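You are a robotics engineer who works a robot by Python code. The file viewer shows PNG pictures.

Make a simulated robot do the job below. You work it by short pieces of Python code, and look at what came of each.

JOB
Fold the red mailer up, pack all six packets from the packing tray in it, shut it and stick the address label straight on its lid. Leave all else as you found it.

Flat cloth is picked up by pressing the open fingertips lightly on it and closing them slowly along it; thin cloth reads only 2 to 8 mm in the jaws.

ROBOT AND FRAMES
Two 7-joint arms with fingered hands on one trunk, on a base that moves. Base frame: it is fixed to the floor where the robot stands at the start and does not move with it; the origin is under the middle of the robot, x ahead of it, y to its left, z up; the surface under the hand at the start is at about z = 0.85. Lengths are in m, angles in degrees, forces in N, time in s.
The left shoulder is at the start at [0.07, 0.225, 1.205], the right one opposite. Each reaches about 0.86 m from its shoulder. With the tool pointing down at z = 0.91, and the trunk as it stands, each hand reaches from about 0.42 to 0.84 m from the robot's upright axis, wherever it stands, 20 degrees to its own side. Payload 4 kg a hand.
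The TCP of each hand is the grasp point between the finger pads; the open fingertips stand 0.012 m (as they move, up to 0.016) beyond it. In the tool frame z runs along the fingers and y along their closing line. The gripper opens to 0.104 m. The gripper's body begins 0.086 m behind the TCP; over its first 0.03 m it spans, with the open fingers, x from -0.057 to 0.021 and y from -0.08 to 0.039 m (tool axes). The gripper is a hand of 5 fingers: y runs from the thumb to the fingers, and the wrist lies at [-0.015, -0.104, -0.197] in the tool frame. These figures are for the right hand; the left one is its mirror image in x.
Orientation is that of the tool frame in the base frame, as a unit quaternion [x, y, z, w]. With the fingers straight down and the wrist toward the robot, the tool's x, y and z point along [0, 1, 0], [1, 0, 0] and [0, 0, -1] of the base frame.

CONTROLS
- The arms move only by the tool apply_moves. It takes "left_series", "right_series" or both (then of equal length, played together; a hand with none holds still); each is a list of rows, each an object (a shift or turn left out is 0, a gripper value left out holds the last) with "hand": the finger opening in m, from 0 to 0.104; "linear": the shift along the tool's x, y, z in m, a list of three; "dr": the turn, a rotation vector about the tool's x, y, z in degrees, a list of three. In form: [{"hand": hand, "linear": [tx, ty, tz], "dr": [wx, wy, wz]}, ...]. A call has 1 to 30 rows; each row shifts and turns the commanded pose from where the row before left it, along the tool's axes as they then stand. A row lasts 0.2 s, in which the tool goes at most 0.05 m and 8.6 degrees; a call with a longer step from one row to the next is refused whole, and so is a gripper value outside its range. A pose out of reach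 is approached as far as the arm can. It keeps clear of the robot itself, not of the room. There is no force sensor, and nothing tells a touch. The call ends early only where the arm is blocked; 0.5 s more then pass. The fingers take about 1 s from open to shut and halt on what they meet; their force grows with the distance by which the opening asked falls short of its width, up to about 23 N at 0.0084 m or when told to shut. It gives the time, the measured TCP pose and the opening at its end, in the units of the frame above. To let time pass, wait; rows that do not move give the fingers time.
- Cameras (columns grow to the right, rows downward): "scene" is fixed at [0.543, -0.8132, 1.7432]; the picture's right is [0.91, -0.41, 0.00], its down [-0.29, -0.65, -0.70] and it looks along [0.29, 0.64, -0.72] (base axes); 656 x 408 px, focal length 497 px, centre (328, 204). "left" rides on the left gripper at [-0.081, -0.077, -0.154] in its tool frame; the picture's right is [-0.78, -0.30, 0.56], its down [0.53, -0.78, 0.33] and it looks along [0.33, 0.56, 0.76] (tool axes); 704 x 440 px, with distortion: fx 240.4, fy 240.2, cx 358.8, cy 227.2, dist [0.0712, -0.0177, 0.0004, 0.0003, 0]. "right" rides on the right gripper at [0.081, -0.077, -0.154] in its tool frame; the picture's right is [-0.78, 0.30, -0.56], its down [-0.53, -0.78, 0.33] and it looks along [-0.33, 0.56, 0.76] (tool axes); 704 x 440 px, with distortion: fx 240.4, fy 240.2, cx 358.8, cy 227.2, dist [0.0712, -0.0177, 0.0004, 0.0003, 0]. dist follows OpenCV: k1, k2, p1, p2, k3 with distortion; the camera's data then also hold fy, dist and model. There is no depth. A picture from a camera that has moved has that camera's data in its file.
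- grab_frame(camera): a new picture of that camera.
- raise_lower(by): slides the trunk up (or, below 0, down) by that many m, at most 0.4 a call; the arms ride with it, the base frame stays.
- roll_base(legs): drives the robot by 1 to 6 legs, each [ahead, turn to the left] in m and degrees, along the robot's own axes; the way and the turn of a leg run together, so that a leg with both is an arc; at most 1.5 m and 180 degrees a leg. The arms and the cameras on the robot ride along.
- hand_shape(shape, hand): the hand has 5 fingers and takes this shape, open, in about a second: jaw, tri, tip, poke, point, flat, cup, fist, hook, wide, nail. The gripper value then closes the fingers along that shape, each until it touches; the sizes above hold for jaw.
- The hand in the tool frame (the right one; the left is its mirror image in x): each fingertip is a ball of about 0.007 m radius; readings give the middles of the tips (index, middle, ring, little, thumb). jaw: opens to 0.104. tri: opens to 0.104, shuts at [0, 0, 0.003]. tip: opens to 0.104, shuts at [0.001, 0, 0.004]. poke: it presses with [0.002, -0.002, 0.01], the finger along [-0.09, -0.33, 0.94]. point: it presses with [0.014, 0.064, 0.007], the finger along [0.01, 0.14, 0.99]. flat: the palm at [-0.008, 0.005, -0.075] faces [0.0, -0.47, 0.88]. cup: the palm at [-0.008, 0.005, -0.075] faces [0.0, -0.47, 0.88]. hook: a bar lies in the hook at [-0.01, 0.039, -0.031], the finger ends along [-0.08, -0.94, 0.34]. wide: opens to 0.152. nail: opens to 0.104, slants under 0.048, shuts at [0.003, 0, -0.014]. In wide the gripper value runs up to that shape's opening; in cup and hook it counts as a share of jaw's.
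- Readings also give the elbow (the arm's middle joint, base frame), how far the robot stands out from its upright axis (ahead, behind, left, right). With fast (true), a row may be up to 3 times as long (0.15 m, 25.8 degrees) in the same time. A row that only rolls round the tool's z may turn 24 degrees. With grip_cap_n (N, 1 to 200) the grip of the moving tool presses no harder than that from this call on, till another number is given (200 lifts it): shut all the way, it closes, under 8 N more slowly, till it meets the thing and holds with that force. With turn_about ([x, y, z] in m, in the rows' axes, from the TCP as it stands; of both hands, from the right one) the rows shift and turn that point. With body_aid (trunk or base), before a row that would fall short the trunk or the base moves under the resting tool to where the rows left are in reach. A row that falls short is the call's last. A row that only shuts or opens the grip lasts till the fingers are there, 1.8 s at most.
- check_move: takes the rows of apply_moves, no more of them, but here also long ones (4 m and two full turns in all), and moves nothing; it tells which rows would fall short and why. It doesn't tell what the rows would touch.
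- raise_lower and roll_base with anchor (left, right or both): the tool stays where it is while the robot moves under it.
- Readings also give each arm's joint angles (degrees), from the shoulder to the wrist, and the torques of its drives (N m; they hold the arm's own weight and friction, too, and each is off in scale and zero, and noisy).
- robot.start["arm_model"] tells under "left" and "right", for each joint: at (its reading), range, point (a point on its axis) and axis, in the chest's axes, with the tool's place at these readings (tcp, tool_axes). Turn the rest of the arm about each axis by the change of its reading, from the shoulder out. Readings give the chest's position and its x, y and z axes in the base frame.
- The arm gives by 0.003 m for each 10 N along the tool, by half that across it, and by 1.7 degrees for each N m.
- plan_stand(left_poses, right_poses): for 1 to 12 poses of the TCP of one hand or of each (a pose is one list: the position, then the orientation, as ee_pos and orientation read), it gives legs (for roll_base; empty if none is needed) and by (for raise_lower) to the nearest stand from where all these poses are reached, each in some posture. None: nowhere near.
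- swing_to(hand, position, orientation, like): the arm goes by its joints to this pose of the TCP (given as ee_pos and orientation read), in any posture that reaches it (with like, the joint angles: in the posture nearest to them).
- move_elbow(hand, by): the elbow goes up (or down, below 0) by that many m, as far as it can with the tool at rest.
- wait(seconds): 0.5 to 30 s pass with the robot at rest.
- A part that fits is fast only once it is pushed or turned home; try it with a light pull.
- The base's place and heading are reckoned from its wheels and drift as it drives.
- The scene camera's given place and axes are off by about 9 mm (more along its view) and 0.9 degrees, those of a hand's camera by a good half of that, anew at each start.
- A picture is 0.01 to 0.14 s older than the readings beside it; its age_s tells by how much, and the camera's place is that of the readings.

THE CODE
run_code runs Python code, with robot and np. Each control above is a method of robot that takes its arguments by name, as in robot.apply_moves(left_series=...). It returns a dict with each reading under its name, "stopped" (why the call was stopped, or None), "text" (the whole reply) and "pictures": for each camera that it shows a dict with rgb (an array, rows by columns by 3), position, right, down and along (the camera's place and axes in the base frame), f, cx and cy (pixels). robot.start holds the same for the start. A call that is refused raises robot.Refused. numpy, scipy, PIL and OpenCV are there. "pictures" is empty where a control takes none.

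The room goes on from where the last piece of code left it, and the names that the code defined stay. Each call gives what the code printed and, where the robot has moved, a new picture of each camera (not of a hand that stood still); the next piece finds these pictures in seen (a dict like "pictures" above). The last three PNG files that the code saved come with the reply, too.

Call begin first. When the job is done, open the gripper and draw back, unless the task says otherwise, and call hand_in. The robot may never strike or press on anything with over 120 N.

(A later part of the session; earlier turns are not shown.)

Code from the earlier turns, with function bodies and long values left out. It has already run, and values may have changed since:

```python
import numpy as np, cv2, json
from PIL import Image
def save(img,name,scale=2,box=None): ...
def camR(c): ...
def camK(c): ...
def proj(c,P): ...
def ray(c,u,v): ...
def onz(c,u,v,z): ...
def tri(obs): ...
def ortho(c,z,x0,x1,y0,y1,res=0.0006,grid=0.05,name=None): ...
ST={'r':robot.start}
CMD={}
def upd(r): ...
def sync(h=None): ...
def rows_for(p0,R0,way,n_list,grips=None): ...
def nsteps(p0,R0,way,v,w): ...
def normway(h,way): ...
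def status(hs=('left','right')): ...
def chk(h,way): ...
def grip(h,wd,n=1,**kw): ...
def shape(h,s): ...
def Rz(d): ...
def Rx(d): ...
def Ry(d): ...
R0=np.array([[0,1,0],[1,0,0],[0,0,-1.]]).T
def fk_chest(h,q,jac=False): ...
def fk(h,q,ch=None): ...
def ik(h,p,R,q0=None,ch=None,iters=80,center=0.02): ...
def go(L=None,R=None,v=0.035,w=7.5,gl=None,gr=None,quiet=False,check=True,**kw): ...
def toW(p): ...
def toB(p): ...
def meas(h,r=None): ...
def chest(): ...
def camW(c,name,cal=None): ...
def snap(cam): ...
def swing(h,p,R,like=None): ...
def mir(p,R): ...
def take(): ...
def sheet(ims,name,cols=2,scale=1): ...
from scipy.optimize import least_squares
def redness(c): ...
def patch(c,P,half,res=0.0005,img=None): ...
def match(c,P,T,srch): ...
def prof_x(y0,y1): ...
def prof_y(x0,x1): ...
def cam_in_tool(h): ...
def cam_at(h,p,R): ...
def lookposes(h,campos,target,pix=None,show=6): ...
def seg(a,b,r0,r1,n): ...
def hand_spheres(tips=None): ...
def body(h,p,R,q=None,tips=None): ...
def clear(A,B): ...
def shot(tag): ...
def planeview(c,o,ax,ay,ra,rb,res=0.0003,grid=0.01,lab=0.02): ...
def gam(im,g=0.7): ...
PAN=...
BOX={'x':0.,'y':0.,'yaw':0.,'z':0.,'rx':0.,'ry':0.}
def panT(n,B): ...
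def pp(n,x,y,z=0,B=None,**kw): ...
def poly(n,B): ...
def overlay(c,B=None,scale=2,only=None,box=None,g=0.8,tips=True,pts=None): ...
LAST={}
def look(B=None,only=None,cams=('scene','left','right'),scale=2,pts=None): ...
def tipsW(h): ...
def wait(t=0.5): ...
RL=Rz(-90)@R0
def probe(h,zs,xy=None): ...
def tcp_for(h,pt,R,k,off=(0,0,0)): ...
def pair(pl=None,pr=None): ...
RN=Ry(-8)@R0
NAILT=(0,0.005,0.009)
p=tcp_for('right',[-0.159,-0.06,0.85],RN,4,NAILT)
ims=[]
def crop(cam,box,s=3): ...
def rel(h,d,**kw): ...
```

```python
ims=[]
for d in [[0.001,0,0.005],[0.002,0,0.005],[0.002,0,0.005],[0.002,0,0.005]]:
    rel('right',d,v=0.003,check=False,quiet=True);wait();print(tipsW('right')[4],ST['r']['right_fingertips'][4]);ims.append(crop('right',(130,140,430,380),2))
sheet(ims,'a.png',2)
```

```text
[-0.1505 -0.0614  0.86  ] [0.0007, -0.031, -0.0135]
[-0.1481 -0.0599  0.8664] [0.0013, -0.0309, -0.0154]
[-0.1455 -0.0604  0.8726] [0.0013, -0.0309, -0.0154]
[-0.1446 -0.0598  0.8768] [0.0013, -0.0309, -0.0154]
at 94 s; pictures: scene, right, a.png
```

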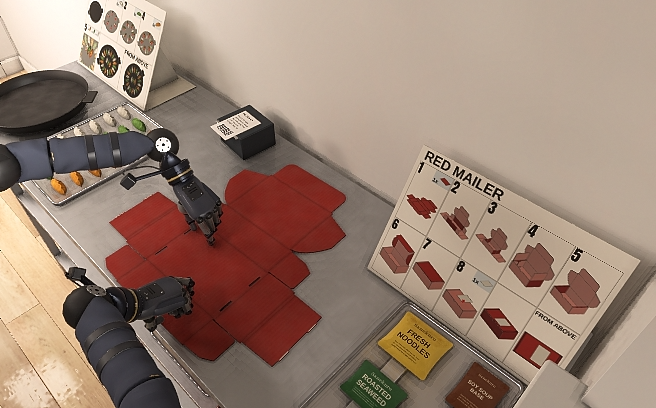

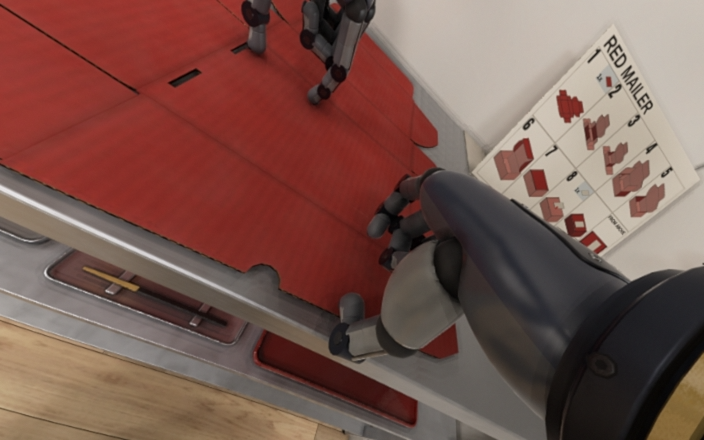

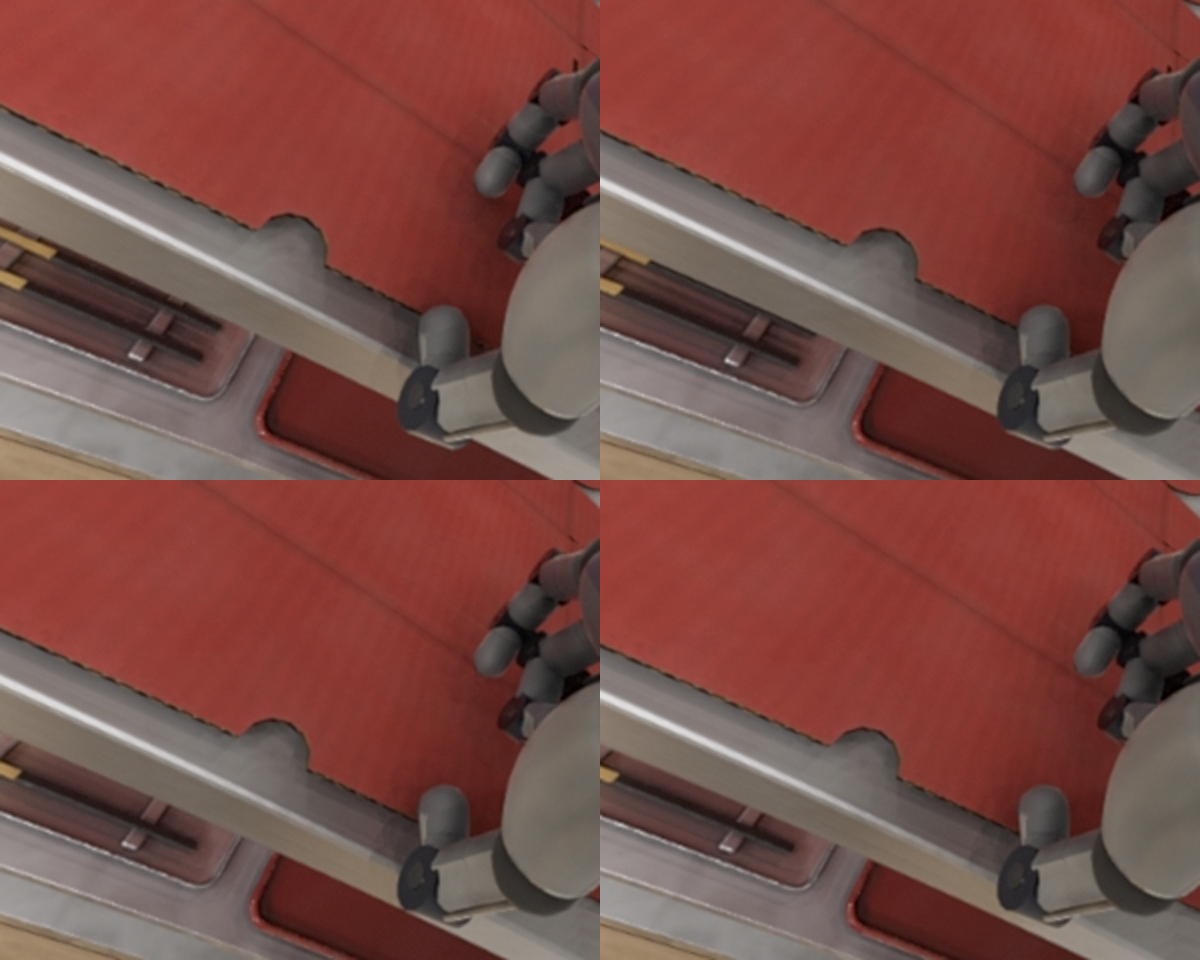

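```python
from scipy.ndimage import map_coordinates
def occl(c,grow=0.006):
    H,Wd=c['rgb'].shape[:2];O=np.zeros((H,Wd),np.uint8)
    for h in ['left','right']:
        p,R=meas(h);B=body(h,p,R,ST['r'][h+'_joint angles'])
        for s_ in B:
            d=np.linalg.norm(s_[:3]-c['position'])
            if c.get('name')==h and d<0.06: continue
            uv=proj(c,s_[:3]);zc=(s_[:3]-c['position'])@c['along']
            if np.isfinite(uv).all() and zc>0.02: cv2.circle(O,(int(uv[0]),int(uv[1])),int(min(300,c['f']*(s_[3]+grow)/np.sqrt(zc*d))),1,-1)
    return O
def prep(c):
    if 'D' in c: return c
    r_=cv2.resize(redness(c),None,fx=2,fy=2,interpolation=cv2.INTER_LINEAR)
    f=cv2.resize(c['rgb'].astype(np.float32),None,fx=2,fy=2)
    M=((r_>0.36)&(f[...,1]<0.62*f[...,0])&(np.abs(f[...,1]-f[...,2])<0.16*f[...,0]+6)).astype(np.uint8)
    M=cv2.morphologyEx(M,cv2.MORPH_CLOSE,np.ones((5,5),np.uint8))
    c['M']=M;c['D']=(cv2.distanceTransform(1-M,cv2.DIST_L2,5)-cv2.distanceTransform(M,cv2.DIST_L2,5))/2
    return c
_snap=snap
def snap(cam):
    c=_snap(cam);c['O']=occl(c);LAST[cam]=c;return c
def edgepts(n,step=0.006):
    P=np.array(PAN[n][2]);return np.concatenate([np.linspace(P[i],P[(i+1)%len(P)],max(2,int(np.linalg.norm(P[i]-P[(i+1)%len(P)])/step)),endpoint=False) for i in range(len(P))])
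EP={n:np.c_[edgepts(n),np.full(len(edgepts(n)),0.0005)] for n in PAN}
def allpts(B):
    return np.concatenate([EP[n]@panT(n,B)[0].T+panT(n,B)[1] for n in PAN])
def render(c,B):
    H,Wd=c['rgb'].shape[:2];m=np.zeros((H,Wd),np.uint8)
    for n in PAN:
        R,t=panT(n,B);uv=proj(c,EP[n]@R.T+t);uv=uv[np.isfinite(uv).all(1)]
        if len(uv)>2: cv2.fillPoly(m,[np.round(np.clip(uv,-2000,2000)*8).astype(np.int32)],1,shift=3)
    return cv2.morphologyEx(m,cv2.MORPH_CLOSE,np.ones((3,3),np.uint8))
def fit(keys,cams=None,B=None,scales=(6,3,1.2,0.8),apply=True):
    B=dict(B or BOX);cams=[prep(LAST[c] if isinstance(c,str) else c) for c in (cams or ['scene','left','right'])]
    sc=np.array([0.001 if k in('x','y','z') else 0.5 for k in keys]);xi=np.array([B[k] for k in keys])/sc
    for fs in scales:
        sel=[];P=allpts(B)
        for c in cams:
            m=render(c,B);dm=cv2.distanceTransform(m,cv2.DIST_L2,3);uv=proj(c,P);H,Wd=m.shape
            ok=np.isfinite(uv).all(1);uv=np.nan_to_num(uv);ok&=(uv[:,0]>3)&(uv[:,0]<Wd-4)&(uv[:,1]>3)&(uv[:,1]<H-4)
            i=np.clip(np.round(uv[:,1]).astype(int),0,H-1);j=np.clip(np.round(uv[:,0]).astype(int),0,Wd-1)
            sel.append(ok&(dm[i,j]<1.5)&(c['O'][i,j]==0))
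        def f(x):
            P=allpts(dict(B,**dict(zip(keys,x*sc))));o=[]
            for c,s_ in zip(cams,sel):
                uv=np.nan_to_num(proj(c,P[s_]));o.append(map_coordinates(c['D'],[uv[:,1]*2+0.5,uv[:,0]*2+0.5],order=1,mode='nearest'))
            return np.concatenate(o+[(x-xi)*0.01])
        s=least_squares(f,np.array([B[k] for k in keys])/sc,loss='cauchy',f_scale=fs,diff_step=None,jac=lambda x:np.stack([(f(x+e*0.5)-f(x-e*0.5)) for e in np.eye(len(keys))],1),max_nfev=12)
        B.update(dict(zip(keys,(s.x*sc).tolist())))
    sd=np.sqrt(np.diag(np.linalg.pinv(s.jac.T@s.jac)))*sc*2
    print('fit',' '.join(('%s=%.4f(%.4f)' if k in('x','y','z') else '%s=%.1f(%.1f)')%(k,B[k],d) for k,d in zip(keys,sd)),'med res %.2f n %d'%(np.median(np.abs(s.fun)),len(s.fun)))
    if apply: BOX.update(B)
    return B
def snapall(cams=('scene','left','right')):
    for c in cams: snap(c)
def show(B=None,only=None,cams=('scene','left','right'),scale=1.5,pts=None,sbox=(60,60,400,400)):
    for k,cam in enumerate(cams):
        Image.fromarray(overlay(LAST[cam],B,scale*(1.7 if cam=='scene' else 1),only,box=sbox if cam=='scene' else None,pts=pts)).save('abc'[k]+'.png')
go(L=([0.02,0.05,0.93],None),R=([-0.17,-0.16,0.97],None))
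shape('left','wide');wait()
snapall();fit(['x','y','yaw']);show(cams=('scene','left'))
```

```text
left pos [0.0222 0.0516 0.9303] err mm [2.2 1.6 0.3] ang 0.2 w 0.0501 tip q [80.3, 19.4, -85.9, 55.1, 114.1, -65.0, -61.7]
right pos [-0.1692 -0.1609  0.9696] err mm [ 0.8 -0.9 -0.4] ang 0.1 w 0.0463 nail q [74.8, 56.8, -87.5, 140.5, 32.2, -84.7, 84.6]
left wide [[-0.0058, 0.0793, -0.0123], [0.011, 0.0771, -0.0099], [0.0286, 0.0758, -0.0121], [0.0451, 0.0692, -0.0278], [0.0016, -0.0835, -0.0131]] 0.1474 None
fit x=0.0079(0.0002) y=-0.0018(0.0003) yaw=2.6(0.1) med res 0.55 n 596
at 98 s; pictures: scene, right, left, a.png, b.png
```

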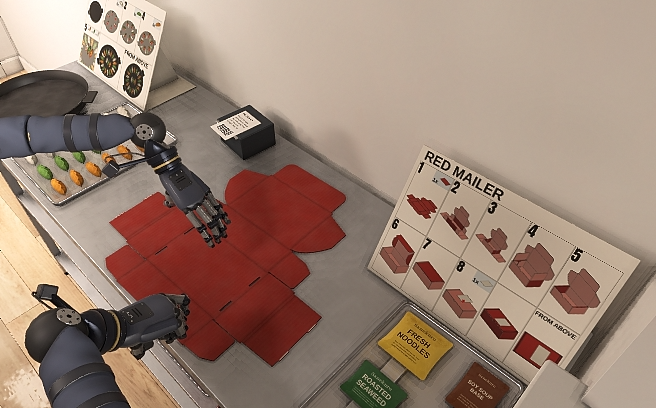

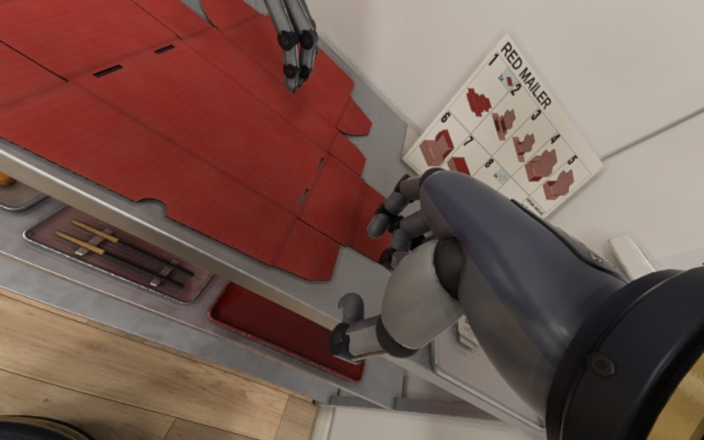

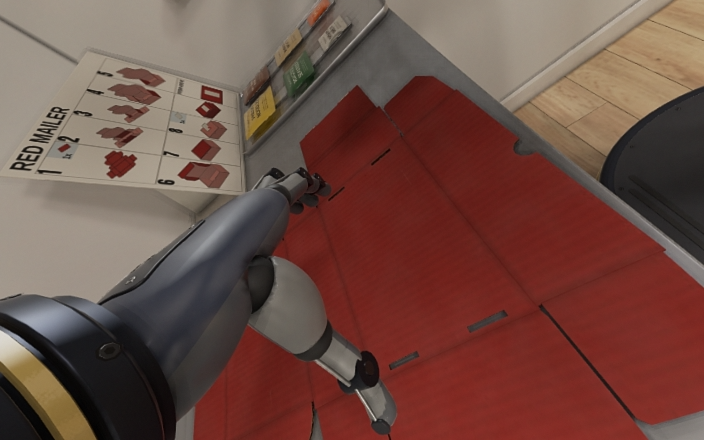

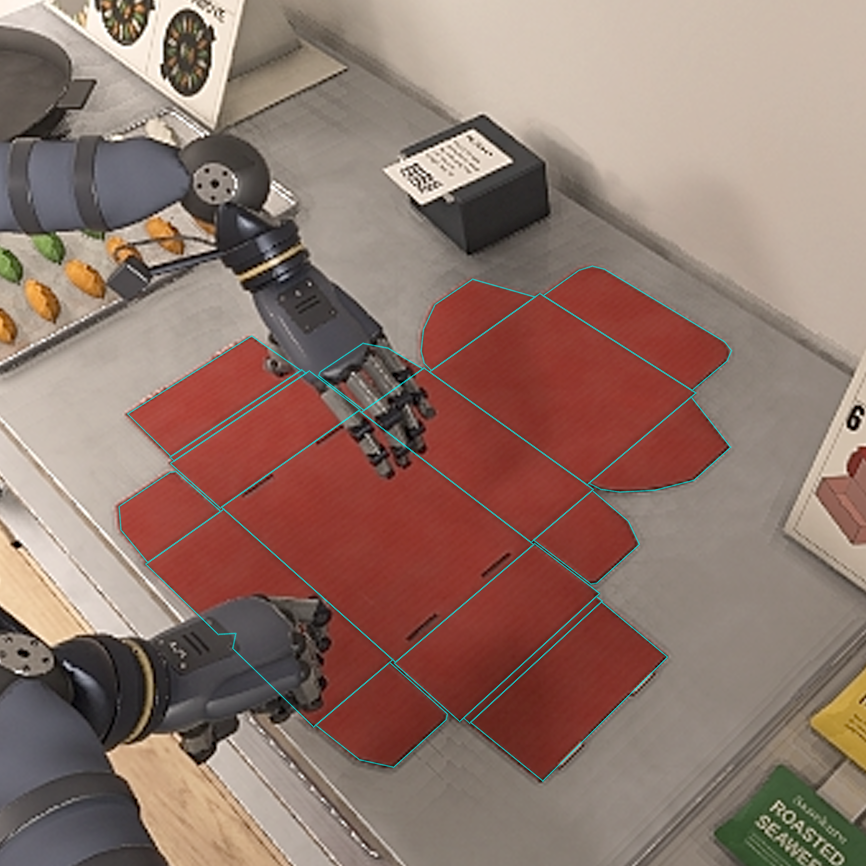

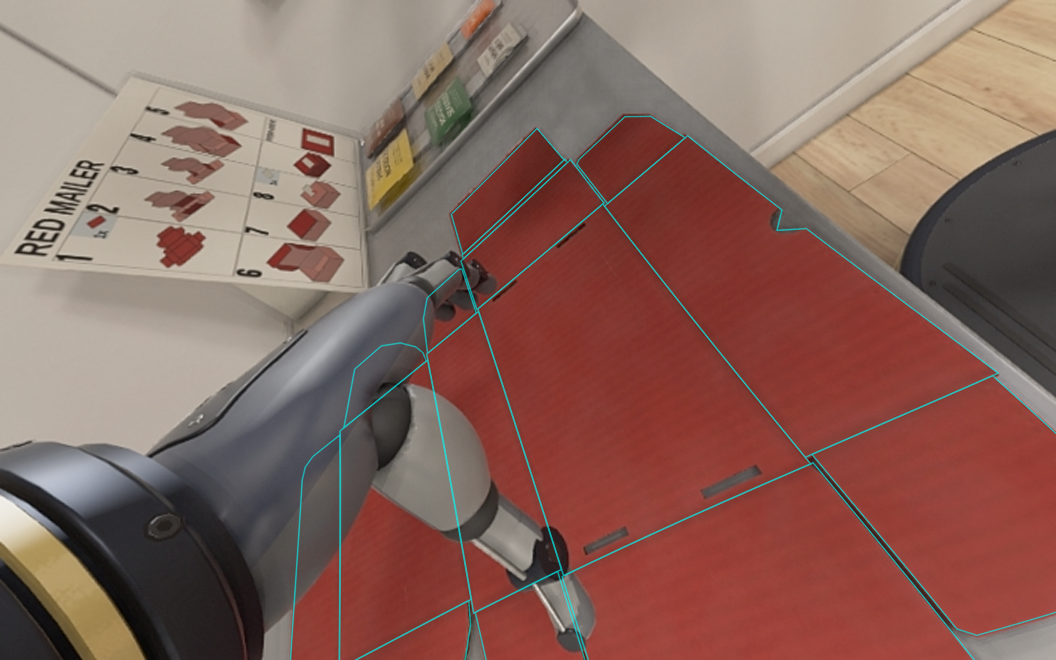

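```python
go(L=([0.03,0.0,0.86],Rz(2.6)@RL));wait();print(tipsW('left'))
probe('left',[0.851,0.848,0.845])
go(L=([0.01,0.0,0.845],Rz(1.3)@RL),v=0.005);wait()
snapall();BOX['x']=-0.002;fit(['x','y','yaw'],scales=(15,6,3,1));print(tipsW('left'))
```

```text
left pos [0.0306 0.     0.8619] err mm [0.6 0.  1.9] ang 0.2 w 0.1514 wide q [73.9, 8.6, -85.2, 41.7, 111.2, -59.9, -65.2]
[[ 0.0279 -0.0834  0.8753]
 [ 0.0456 -0.0825  0.8753]
 [ 0.0618 -0.0815  0.8791]
 [ 0.0803 -0.0771  0.9004]
 [ 0.0275  0.0837  0.8771]]
0.8510 [ 1.  -0.2  0. ] tips z [0.8646 0.8664] [-0.0063  0.0828 -0.0136  0.0002 -0.0842 -0.0154] [14.1, -0.03, 2.93, 0.57, 0.81, 0.39, 0.03]
0.8480 [ 1.  -0.5 -0.4] tips z [0.8612 0.863 ] [-0.0063  0.0828 -0.0136  0.0002 -0.0842 -0.0154] [14.51, -0.54, 3.02, 0.39, 0.92, 0.27, 0.0]
0.8450 [ 1.7 -0.1  1.2] tips z [0.86   0.8614] [-0.0063  0.0828 -0.0136  0.0002 -0.0842 -0.0154] [12.92, -0.49, 2.61, 0.64, 0.7, 0.25, -0.06]
left pos [ 0.0119 -0.001   0.8468] err mm [ 1.9 -1.   1.8] ang 0.4 w 0.1514 wide q [73.1, 11.8, -88.2, 48.8, 112.2, -56.6, -63.4]
fit x=0.0077(0.0001) y=-0.0024(0.0003) yaw=2.7(0.1) med res 0.52 n 593
[[ 0.0076 -0.0839  0.8609]
 [ 0.0243 -0.0837  0.86  ]
 [ 0.0415 -0.0826  0.8645]
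 [ 0.0601 -0.0785  0.8858]
 [ 0.0102  0.0832  0.8617]]
at 105 s; pictures: scene, left
```

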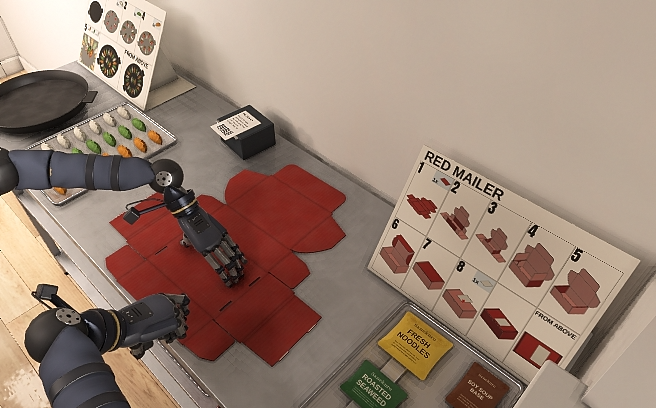

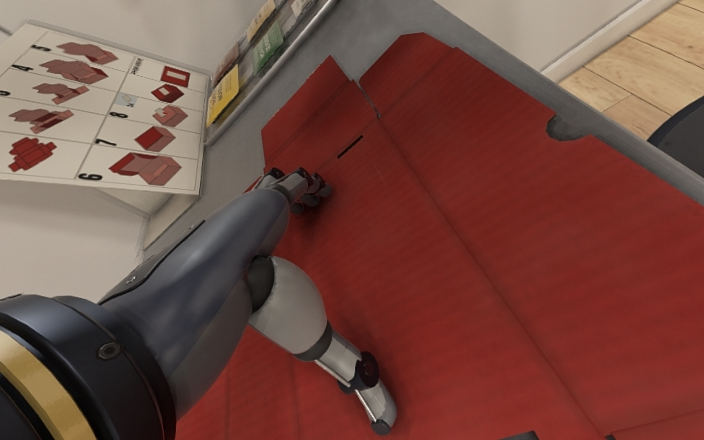

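```python
go(L=([0.02,0.0,0.97],RL))
o=lookposes('right',np.array([-0.2,-0.02,1.0]),np.array([0.02,-0.02,0.99]),pix=(170,170),show=0)
Bl=body('left',*CMD['left'],ST['r']['left_joint angles'])
for x in o[:6]:
    B=body('right',x[2],x[3],x[4]);print(round(x[0]),round(x[1]),x[2],x[3][:,2],'clear %.3f'%clear(B,Bl),'minz %.3f'%(B[:,2]-B[:,3]).min())
ims=[]
for s_ in ['flat','cup','hook','fist']:
    shape('left',s_);ims.append(snap('right')['rgb'])
sheet(ims,'a.png',2)
```

```text
left pos [0.021  0.0014 0.9711] err mm [1.  1.4 1.1] ang 0.1 w 0.1514 wide q [84.1, 13.8, -85.6, 53.4, 113.8, -66.0, -56.4]
57 26 [-0.0615 -0.1418  0.9919] [ 0.8464 -0.2353 -0.4778] clear 0.088 minz 0.899
57 28 [-0.0629 -0.1372  0.9605] [ 0.8443 -0.1137 -0.5237] clear 0.085 minz 0.880
59 23 [-0.0601 -0.1381  1.0235] [ 0.8498 -0.3409 -0.402 ] clear 0.086 minz 0.918
61 31 [-0.0643 -0.1246  0.9313] [ 0.8437  0.0157 -0.5366] clear 0.086 minz 0.861
65 22 [-0.0587 -0.1264  1.053 ] [ 0.8544 -0.4232 -0.3015] clear 0.088 minz 0.938
68 34 [-0.0654 -0.1049  0.9064] [ 0.8446  0.144  -0.5156] clear 0.092 minz 0.843
left flat [[-0.0101, 0.0959, -0.0239], [0.0108, 0.1035, -0.0181], [0.0314, 0.0965, -0.0222], [0.0543, 0.0761, -0.0356], [-0.0532, 0.0486, -0.0451]] 0.0959 None
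left cup [[-0.0186, 0.0997, -0.0276], [0.009, 0.1072, -0.0212], [0.0376, 0.0993, -0.025], [0.064, 0.0759, -0.0379], [-0.0523, 0.0437, -0.036]] 0.06 None
left hook [[-0.0081, 0.0333, -0.0162], [0.01, 0.0381, -0.0094], [0.0275, 0.0347, -0.0126], [0.0475, 0.0248, -0.0289], [-0.0499, 0.0496, -0.0434]] 0.04 None
left fist [[-0.0049, -0.007, -0.0541], [0.0098, -0.0064, -0.0555], [0.0255, -0.0102, -0.0591], [0.0368, -0.0097, -0.0588], [-0.0208, 0.0211, -0.02]] 0.0001 None
at 111 s; pictures: scene, left, a.png
```

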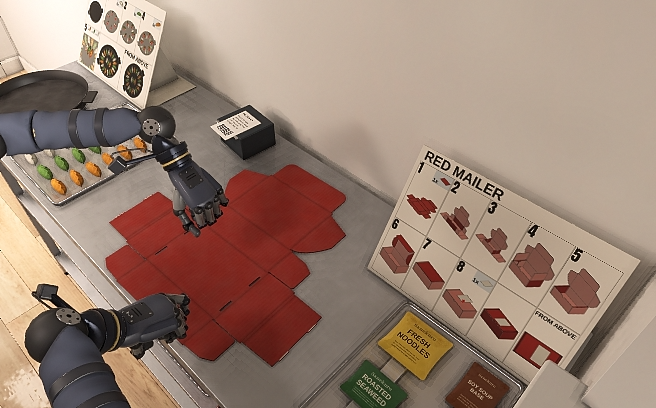

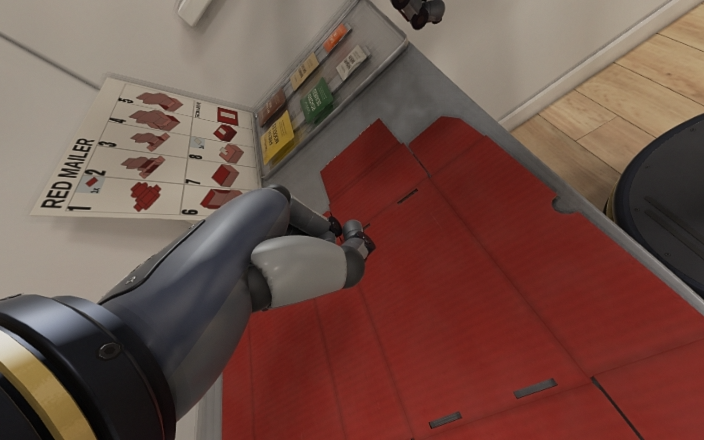

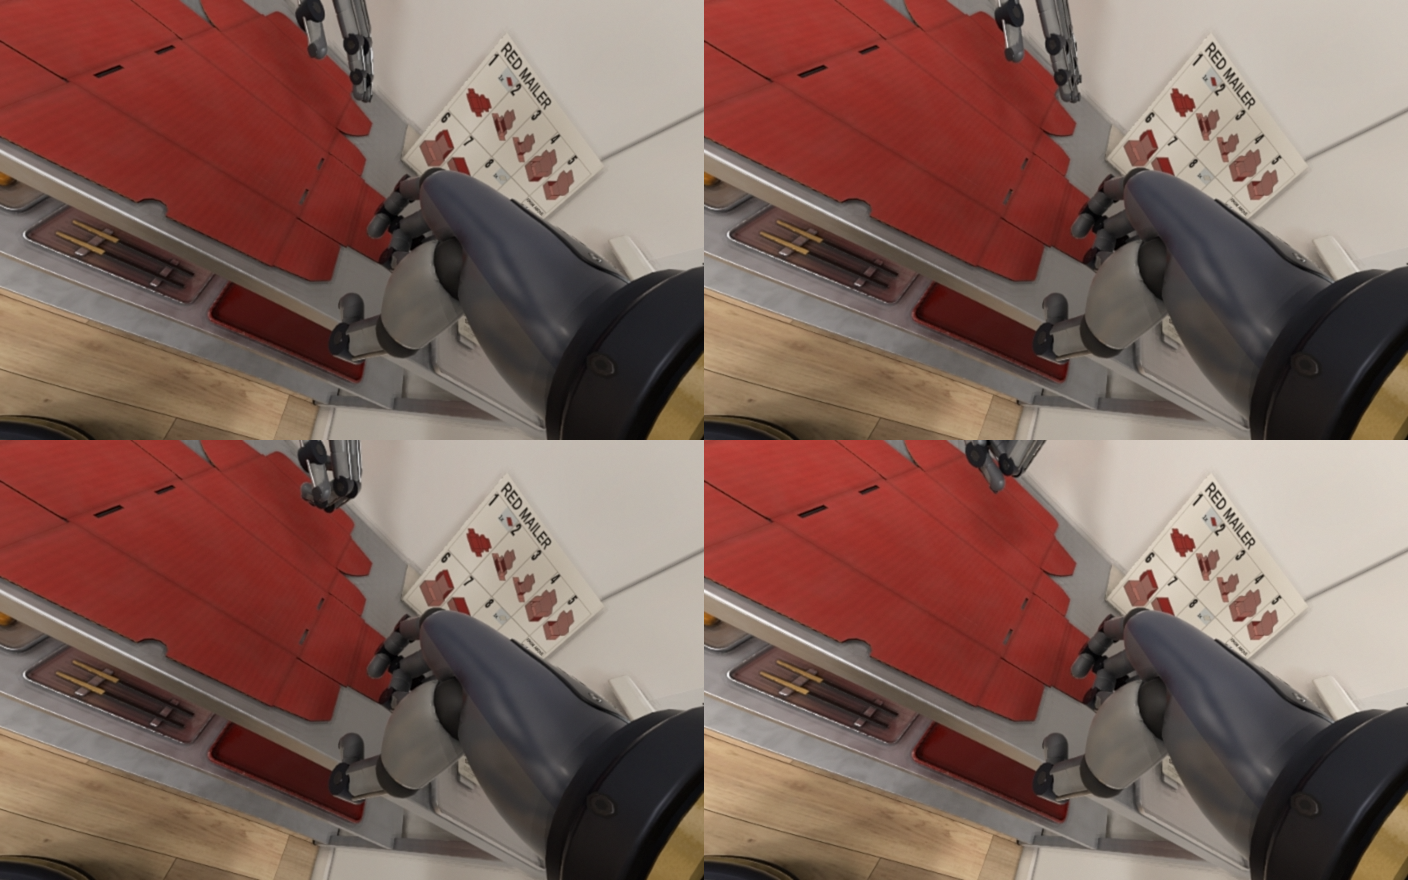

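```python
go(R=([-0.15,-0.25,1.0],None),quiet=True)
shape('left','flat')
RF=Rz(-50)@Ry(-8)@R0
p=tcp_for('left',[0.06,0.0,0.859],RF,1)
go(L=[(p+[0,0,0.08],RF),(p+[0,0,0.01],RF)]);wait();print(tipsW('left'))
probe('left',[p[2],p[2]-0.004,p[2]-0.008])
print(tipsW('left'))
rel('left',[-0.02,0,0],v=0.005);wait()
snapall();BOX['x']=-0.002;fit(['x','y','yaw'],scales=(15,6,3,1));print(tipsW('left'))
```

```text
left flat [[-0.0103, 0.0902, -0.0176], [0.0118, 0.0994, -0.0133], [0.032, 0.0912, -0.017], [0.0548, 0.0683, -0.0276], [-0.0419, 0.0547, -0.0466]] 0.0961 None
left pos [-0.0081  0.0656  0.8422] err mm [ 3.  -0.8  0.2] ang 0.3 w 0.0001 flat q [78.8, 33.7, -106.3, 85.6, 71.2, -22.7, 14.1]
[[ 0.0428 -0.012   0.8792]
 [ 0.0666 -0.0057  0.8757]
 [ 0.0769  0.0145  0.879 ]
 [ 0.0792  0.0483  0.8872]
 [-0.0056  0.0024  0.8972]]
0.8320 [ 2.2  0.1 -0.6] tips z [0.8684 0.8864] [-0.0116  0.0962 -0.0239 -0.0395  0.0569 -0.0474] [12.13, 0.65, 4.75, 0.2, -0.16, 1.07, 0.0]
0.8280 [ 2.3 -0.   0.9] tips z [0.8658 0.8837] [-0.0116  0.0962 -0.0239 -0.0395  0.0569 -0.0474] [12.48, 0.93, 4.65, 0.03, -0.08, 1.03, 0.04]
0.8240 [2.7 0.  0.5] tips z [0.8617 0.8796] [-0.0116  0.0962 -0.0239 -0.0395  0.0569 -0.0474] [11.23, 0.72, 3.92, 0.24, -0.07, 0.64, -0.02]
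[[ 0.0419 -0.0113  0.8617]
 [ 0.0663 -0.0054  0.8595]
 [ 0.0759  0.0153  0.8614]
 [ 0.0782  0.0491  0.8696]
 [-0.0066  0.0031  0.8796]]
left pos [-0.0291  0.0677  0.8244] err mm [2.  1.3 0.4] ang 0.4 w 0.0001 flat q [74.6, 35.7, -104.0, 89.0, 61.1, -23.1, 20.8]
fit x=0.0075(0.0001) y=-0.0026(0.0003) yaw=2.7(0.1) med res 0.63 n 632
[[ 0.0217 -0.0098  0.8617]
 [ 0.0461 -0.0039  0.8594]
 [ 0.0556  0.0169  0.8614]
 [ 0.0577  0.0507  0.8695]
 [-0.0269  0.0044  0.8795]]
at 122 s; pictures: scene, right, left
```

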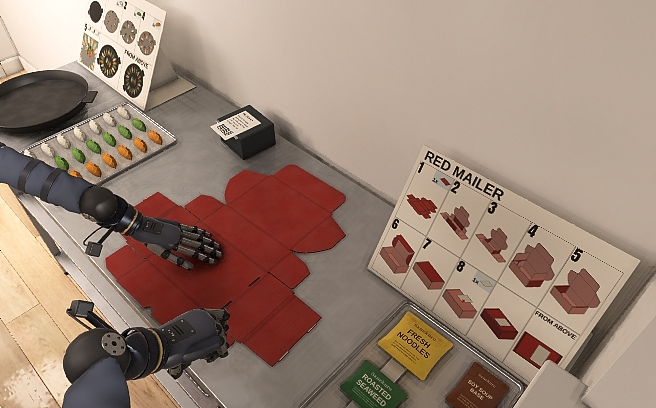

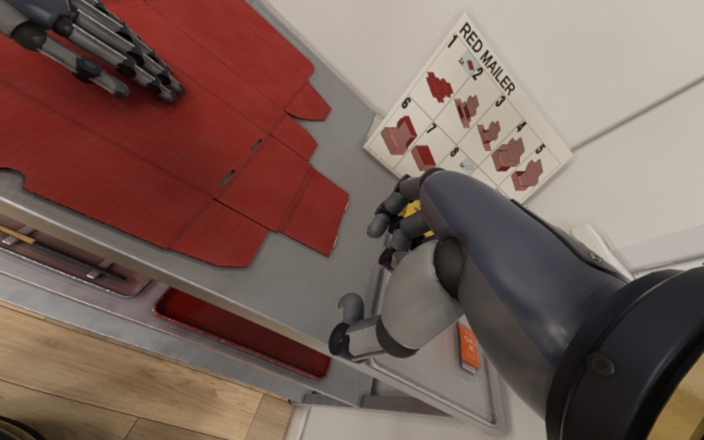

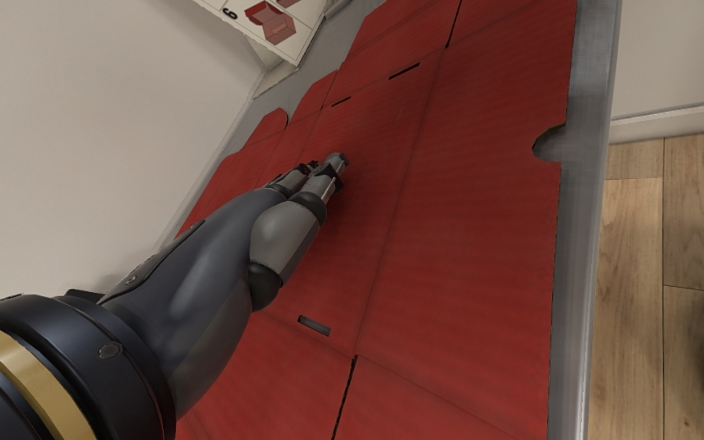

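```python
probe('left',[0.820,0.816])
print(tipsW('left'))
rel('left',[-0.02,0,0],v=0.005);wait()
snapall();BOX['x']=-0.002;fit(['x','y','yaw'],scales=(15,6,3,1));print(tipsW('left'),ST['r']['left_joint torques'])
```

```text
0.8200 [2.  1.4 1.4] tips z [0.8597 0.877 ] [-0.0116  0.0962 -0.0239 -0.0395  0.0569 -0.0474] [9.55, 0.57, 2.58, 0.37, 0.21, -0.1, -0.13]
0.8160 [2.7 1.  3.6] tips z [0.8602 0.8755] [-0.0123  0.0971 -0.0252 -0.0395  0.0569 -0.0474] [8.46, 1.37, 1.57, 0.21, 0.01, -0.95, -0.03]
[[ 0.021  -0.0108  0.8602]
 [ 0.0467 -0.0041  0.8578]
 [ 0.0568  0.0175  0.8591]
 [ 0.0574  0.0506  0.8665]
 [-0.0276  0.0049  0.8755]]
left pos [-0.047   0.0657  0.8194] err mm [ 4.2 -0.7  3.4] ang 1.5 w 0.0959 flat q [70.7, 38.2, -100.6, 93.4, 52.2, -24.3, 26.3]
fit x=0.0027(0.0002) y=-0.0018(0.0003) yaw=2.5(0.1) med res 0.74 n 626
[[ 0.0038 -0.0098  0.8599]
 [ 0.0273 -0.0057  0.8575]
 [ 0.0381  0.0166  0.8592]
 [ 0.0388  0.0498  0.8667]
 [-0.046   0.0037  0.8757]] [6.77, 0.96, 1.22, 1.21, 0.26, -0.66, -0.13]
at 126 s; pictures: scene, left
```

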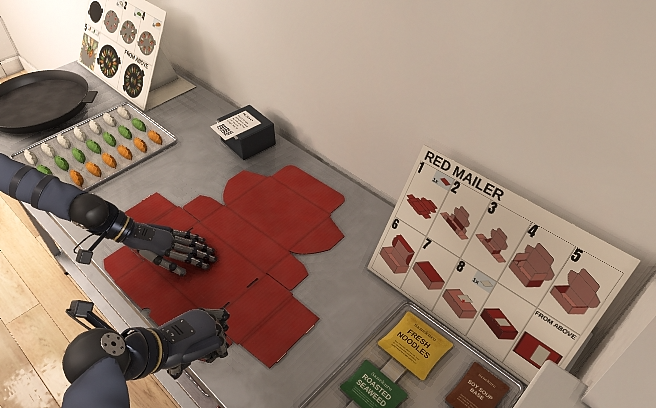

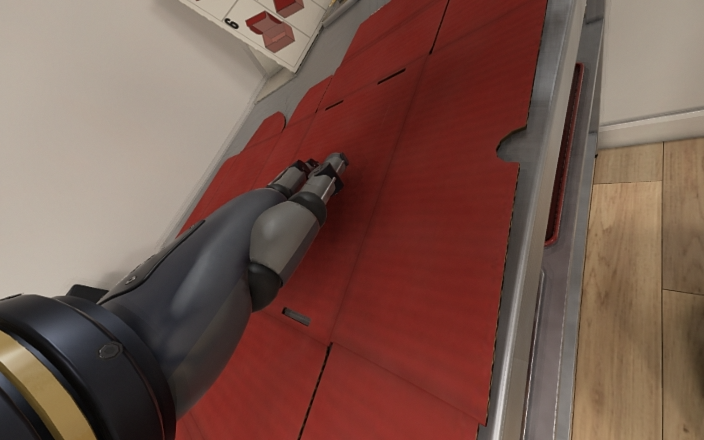

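```python
probe('left',[0.810])
print(tipsW('left'))
rel('left',[-0.03,0,0],v=0.005);wait()
snapall();BOX['x']=-0.012;fit(['x','y','yaw'],scales=(15,6,3,1));print(tipsW('left'),ST['r']['left_joint torques'])
```

```text
0.8100 [4.2 0.6 8. ] tips z [0.8608 0.8751] [-0.0113  0.0969 -0.0253 -0.0395  0.0569 -0.0474] [5.42, 0.64, -0.56, 0.84, 0.56, -1.69, -0.24]
[[ 0.0031 -0.0093  0.8608]
 [ 0.0264 -0.0039  0.8591]
 [ 0.038   0.019   0.8598]
 [ 0.0383  0.0517  0.8665]
 [-0.0465  0.0055  0.8751]]
left pos [-0.0744  0.0656  0.8184] err mm [ 6.7 -0.8  8.4] ang 2.7 w 0.0959 flat q [65.6, 41.2, -96.5, 99.7, 42.3, -27.0, 32.4]
fit x=-0.0051(0.0002) y=-0.0010(0.0003) yaw=2.4(0.1) med res 0.67 n 639
[[-0.0253 -0.011   0.8607]
 [-0.0005 -0.0042  0.8576]
 [ 0.0093  0.0176  0.859 ]
 [ 0.0104  0.0503  0.8667]
 [-0.0743  0.004   0.875 ]] [3.86, 1.84, -1.63, 0.9, 1.05, -2.06, -0.23]
at 130 s; pictures: scene, left
```

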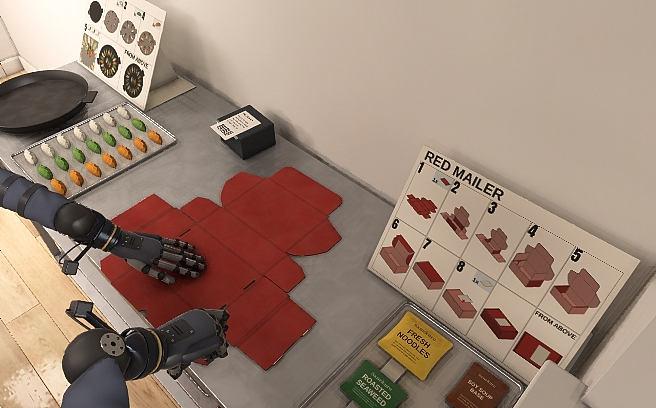

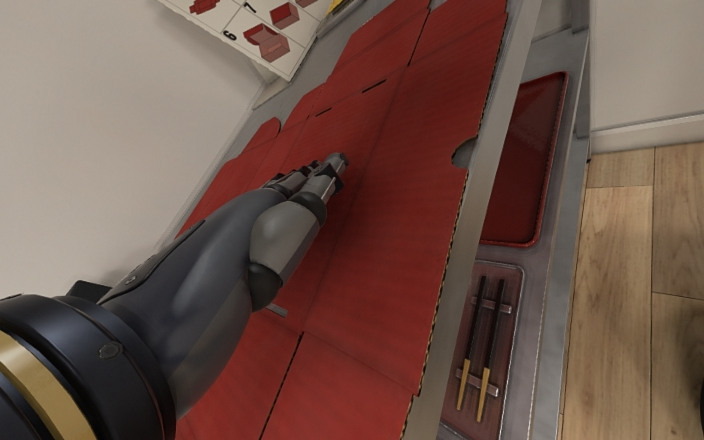

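```python
rel('left',[0,0,0.03],v=0.01,quiet=True);go(L=([0.0,0.2,0.97],Ry(12)@R0))
shape('left','nail');grip('left',0.046)
NAILI=(0,-0.0045,0.0085)
RN=Ry(12)@R0
pl=tcp_for('left',pp('IL',0.086,0.235,-0.0005),RN,0,NAILI);pr=tcp_for('right',pp('IR',0.086,-0.235,-0.0005),RN,0,NAILI)
go(L=[(pl+[0,0,0.08],RN),(pl+[0,0,0.006],RN)],R=[(pr+[0,0,0.08],RN),(pr+[0,0,0.006],RN)]);wait()
print(tipsW('left')[[0,4]],tipsW('right')[[0,4]])
probe('left',[pl[2]+0.001,pl[2]-0.002]);probe('right',[pr[2]+0.001,pr[2]-0.002])
```

```text
left pos [0.001  0.1997 0.968 ] err mm [ 1.  -0.3 -2. ] ang 0.4 w 0.0001 flat q [87.7, 42.0, -91.0, 90.5, 68.7, -71.7, 53.4]
left nail [[-0.0008, 0.0584, 0.0013], [0.0093, -0.0031, -0.046], [0.0251, -0.0063, -0.0486], [0.0365, -0.0089, -0.0552], [-0.0095, -0.0515, 0.0041]] 0.0925 None
left pos [0.0472 0.2382 0.8545] err mm [ 1.5 -0.1 -1.6] ang 0.2 w 0.0461 nail q [77.9, 37.7, -93.9, 72.5, 66.7, -57.1, 43.9]
right pos [ 0.0622 -0.2334  0.8555] err mm [-1.9 -0.3 -0.9] ang 0.2 w 0.0463 nail q [74.6, 33.4, -86.2, 63.8, 66.4, -59.0, 34.7]
[[0.0799 0.2373 0.8615]
 [0.0202 0.2379 0.8753]] [[ 0.0949 -0.2325  0.8626]
 [ 0.0351 -0.2322  0.8773]]
0.8511 [ 1.8 -0.8 -1.1] tips z [0.8573 0.8711] [-0.001   0.0302 -0.0139 -0.0004 -0.0311 -0.015 ] [13.19, 1.59, 4.21, -0.18, -0.47, 0.38, 0.03]
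0.8481 [2.7 1.6 0.7] tips z [0.8562 0.8698] [-0.001   0.03   -0.0138 -0.0004 -0.0311 -0.015 ] [11.21, 1.45, 3.29, -0.04, -0.05, 0.1, -0.05]
0.8514 [-0.2 -0.3  1.3] tips z [0.8596 0.8742] [ 0.001   0.0307 -0.0137  0.0013 -0.0309 -0.0154] [19.12, 0.65, 5.86, -0.44, -0.36, 0.26, -0.13]
0.8484 [-1.  -1.1  1.1] tips z [0.8565 0.871 ] [ 0.001   0.0307 -0.0137  0.0013 -0.0309 -0.0154] [17.27, 1.04, 4.87, -0.41, -0.22, -0.02, -0.13]
at 143 s; pictures: scene, right, left
```

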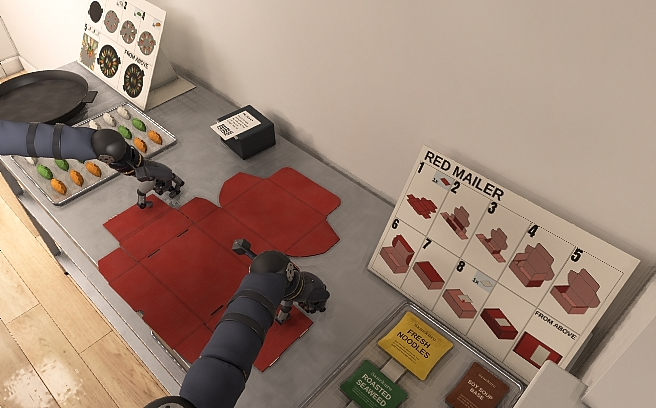

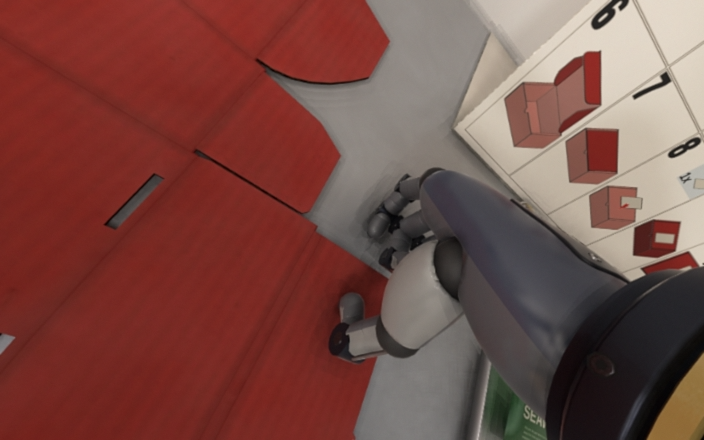

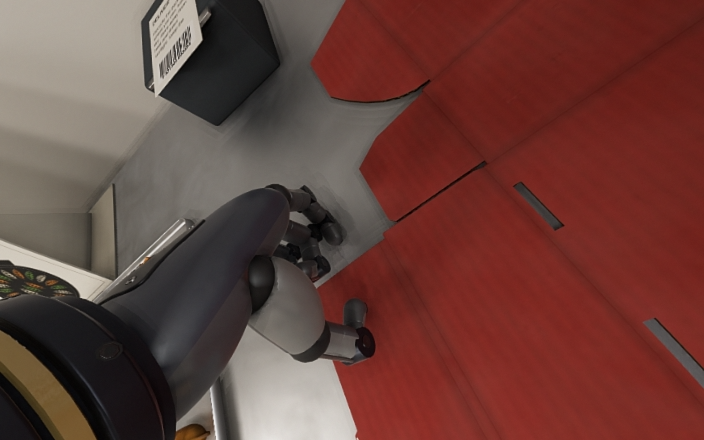

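```python
zl,zr=CMD['left'][0][2],CMD['right'][0][2]
pl=tcp_for('left',[0.031,0.235,0.85],RN,0,NAILI);pr=tcp_for('right',[0.031,-0.235,0.85],RN,0,NAILI);pl[2]=zl;pr[2]=zr
go(L=(pl,RN),R=(pr,RN),v=0.005);wait()
print(tipsW('left')[[0,4]],tipsW('right')[[0,4]])
snapall();BOX.update(x=-0.04,yaw=0);fit(['x','y','yaw'],scales=(15,6,3,1))
sheet([crop('left',(250,150,450,330)),crop('right',(270,150,470,330))],'a.png')
```

```text
left pos [0.0079 0.2361 0.8498] err mm [2.9 0.1 1.7] ang 0.5 w 0.0458 nail q [76.5, 42.7, -94.9, 83.4, 61.2, -57.4, 51.7]
right pos [ 0.0041 -0.2368  0.8487] err mm [-0.2 -0.8  0.3] ang 0.1 w 0.0466 nail q [72.3, 42.5, -88.0, 81.3, 60.7, -59.6, 45.2]
[[ 0.04    0.2352  0.8573]
 [-0.0196  0.2358  0.8707]] [[ 0.0357 -0.2359  0.8562]
 [-0.0227 -0.2354  0.8706]]
fit x=-0.0396(0.0002) y=0.0042(0.0004) yaw=-0.0(0.1) med res 0.58 n 434
at 147 s; pictures: scene, right, left, a.png
```

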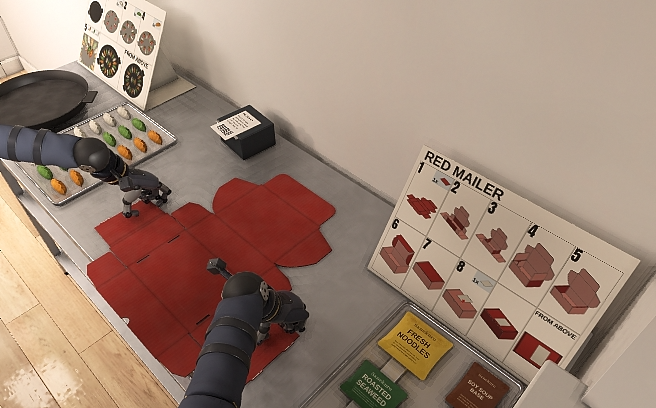

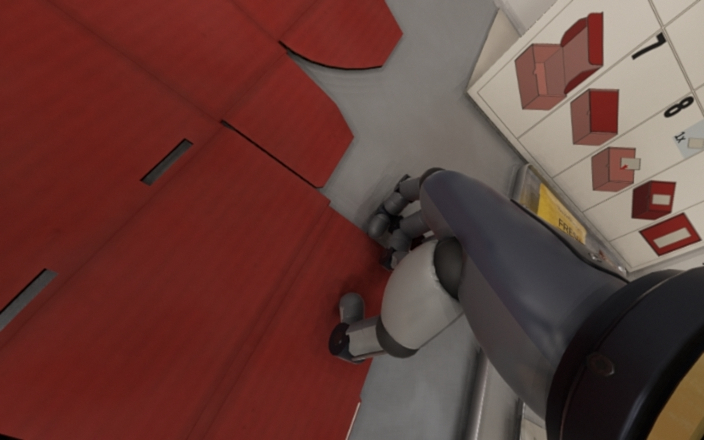

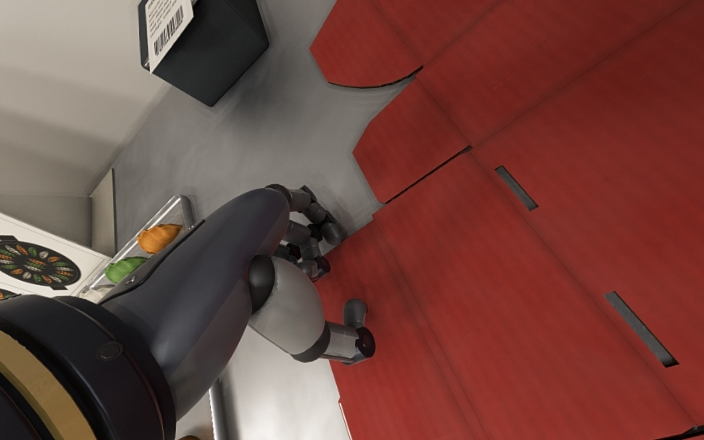

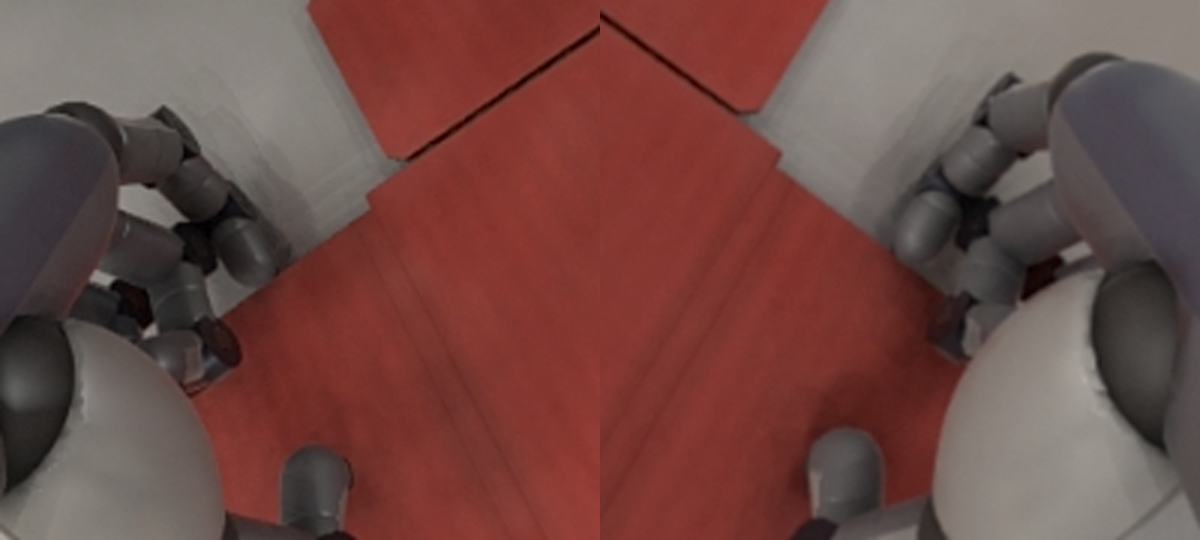

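```python
go(L=(CMD['left'][0]+[0.008,0,0.002],None),R=(CMD['right'][0]+[0.008,0,0.002],None),quiet=True,v=0.01)
go(L=(CMD['left'][0]+[0,0,0.08],None),R=(CMD['right'][0]+[0,0,0.08],None),quiet=True)
shape('left','tip');grip('left',0.05)
go(L=[([0.015,0.07,0.92],RL),([0.015,0.07,0.872],RL)]);go(L=([0.015,0.07,0.860],RL),v=0.006)
YR=-0.065
def Fpose(phi,xf=-0.143,y=None):
    R=Ry(np.interp(phi,[0,90,140],[-25,0,10]))@R0
    return tcp_for('right',pp('F',xf,YR if y is None else y,-0.008,F=phi),R,4),R
p,R=Fpose(0)
pair(pr=(p,R));pair(pr=Fpose(130))
go(R=[(p+[-0.03,0,0.08],R),(p+[-0.03,0,-0.003],R),(p+[0,0,-0.003],R)],v=0.025)
wait();print(tipsW('right')[[0,4]])
go(R=[Fpose(a_) for a_ in [5,15,25,35,45]],v=0.007);wait()
snapall();BOX['F']=45;fit(['x','y','yaw','F','eFL','eFR']);show()
```

```text
left tip [[-0.0002, 0.0593, 0.0019], [0.0088, -0.0043, -0.0471], [0.0256, -0.0066, -0.0552], [0.0366, -0.0079, -0.0619], [-0.0002, -0.0571, 0.0018]] 0.0994 None
left pos [0.0178 0.0701 0.8702] err mm [ 2.8  0.1 -1.8] ang 0.4 w 0.0496 tip q [71.4, 20.0, -78.5, 53.0, 106.7, -65.5, -66.2]
left pos [0.0169 0.0697 0.8647] err mm [ 1.9 -0.3  4.7] ang 0.3 w 0.0491 tip q [70.6, 19.5, -78.1, 51.8, 106.7, -65.1, -67.4]
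left ik err 0.0000 margin 41 [ 65.  18. -67.  52.  96. -69. -66.] minz 0.849
right ik err 0.0000 margin 22 [ 34.  34. -80. 122. -22. -84.  83.] minz 0.835
clear 0.147
left ik err 0.0000 margin 41 [ 65.  18. -67.  52.  96. -69. -66.] minz 0.849
right ik err 0.0000 margin 38 [ 73.  28. -87.  97.  47. -77.  72.] minz 0.890
clear 0.073
right pos [-0.1503 -0.0629  0.8413] err mm [-2.2 -1.   2.7] ang 0.0 w 0.0457 nail q [55.9, 32.9, -104.6, 121.4, -14.0, -89.8, 102.0]
[[-0.1286 -0.0615  0.8669]
 [-0.1848 -0.0616  0.842 ]]
right pos [-0.1381 -0.062   0.8835] err mm [-2.8  0.   0.2] ang 0.3 w 0.0455 nail q [63.2, 34.3, -94.8, 124.0, 10.9, -87.9, 93.1]
fit x=-0.0356(0.0005) y=0.0040(0.0006) yaw=0.6(0.1) F=18.6(0.6) eFL=26.2(1.8) eFR=14.2(1.1) med res 0.98 n 533
at 163 s; pictures: scene, right, left, a.png, b.png, c.png
```

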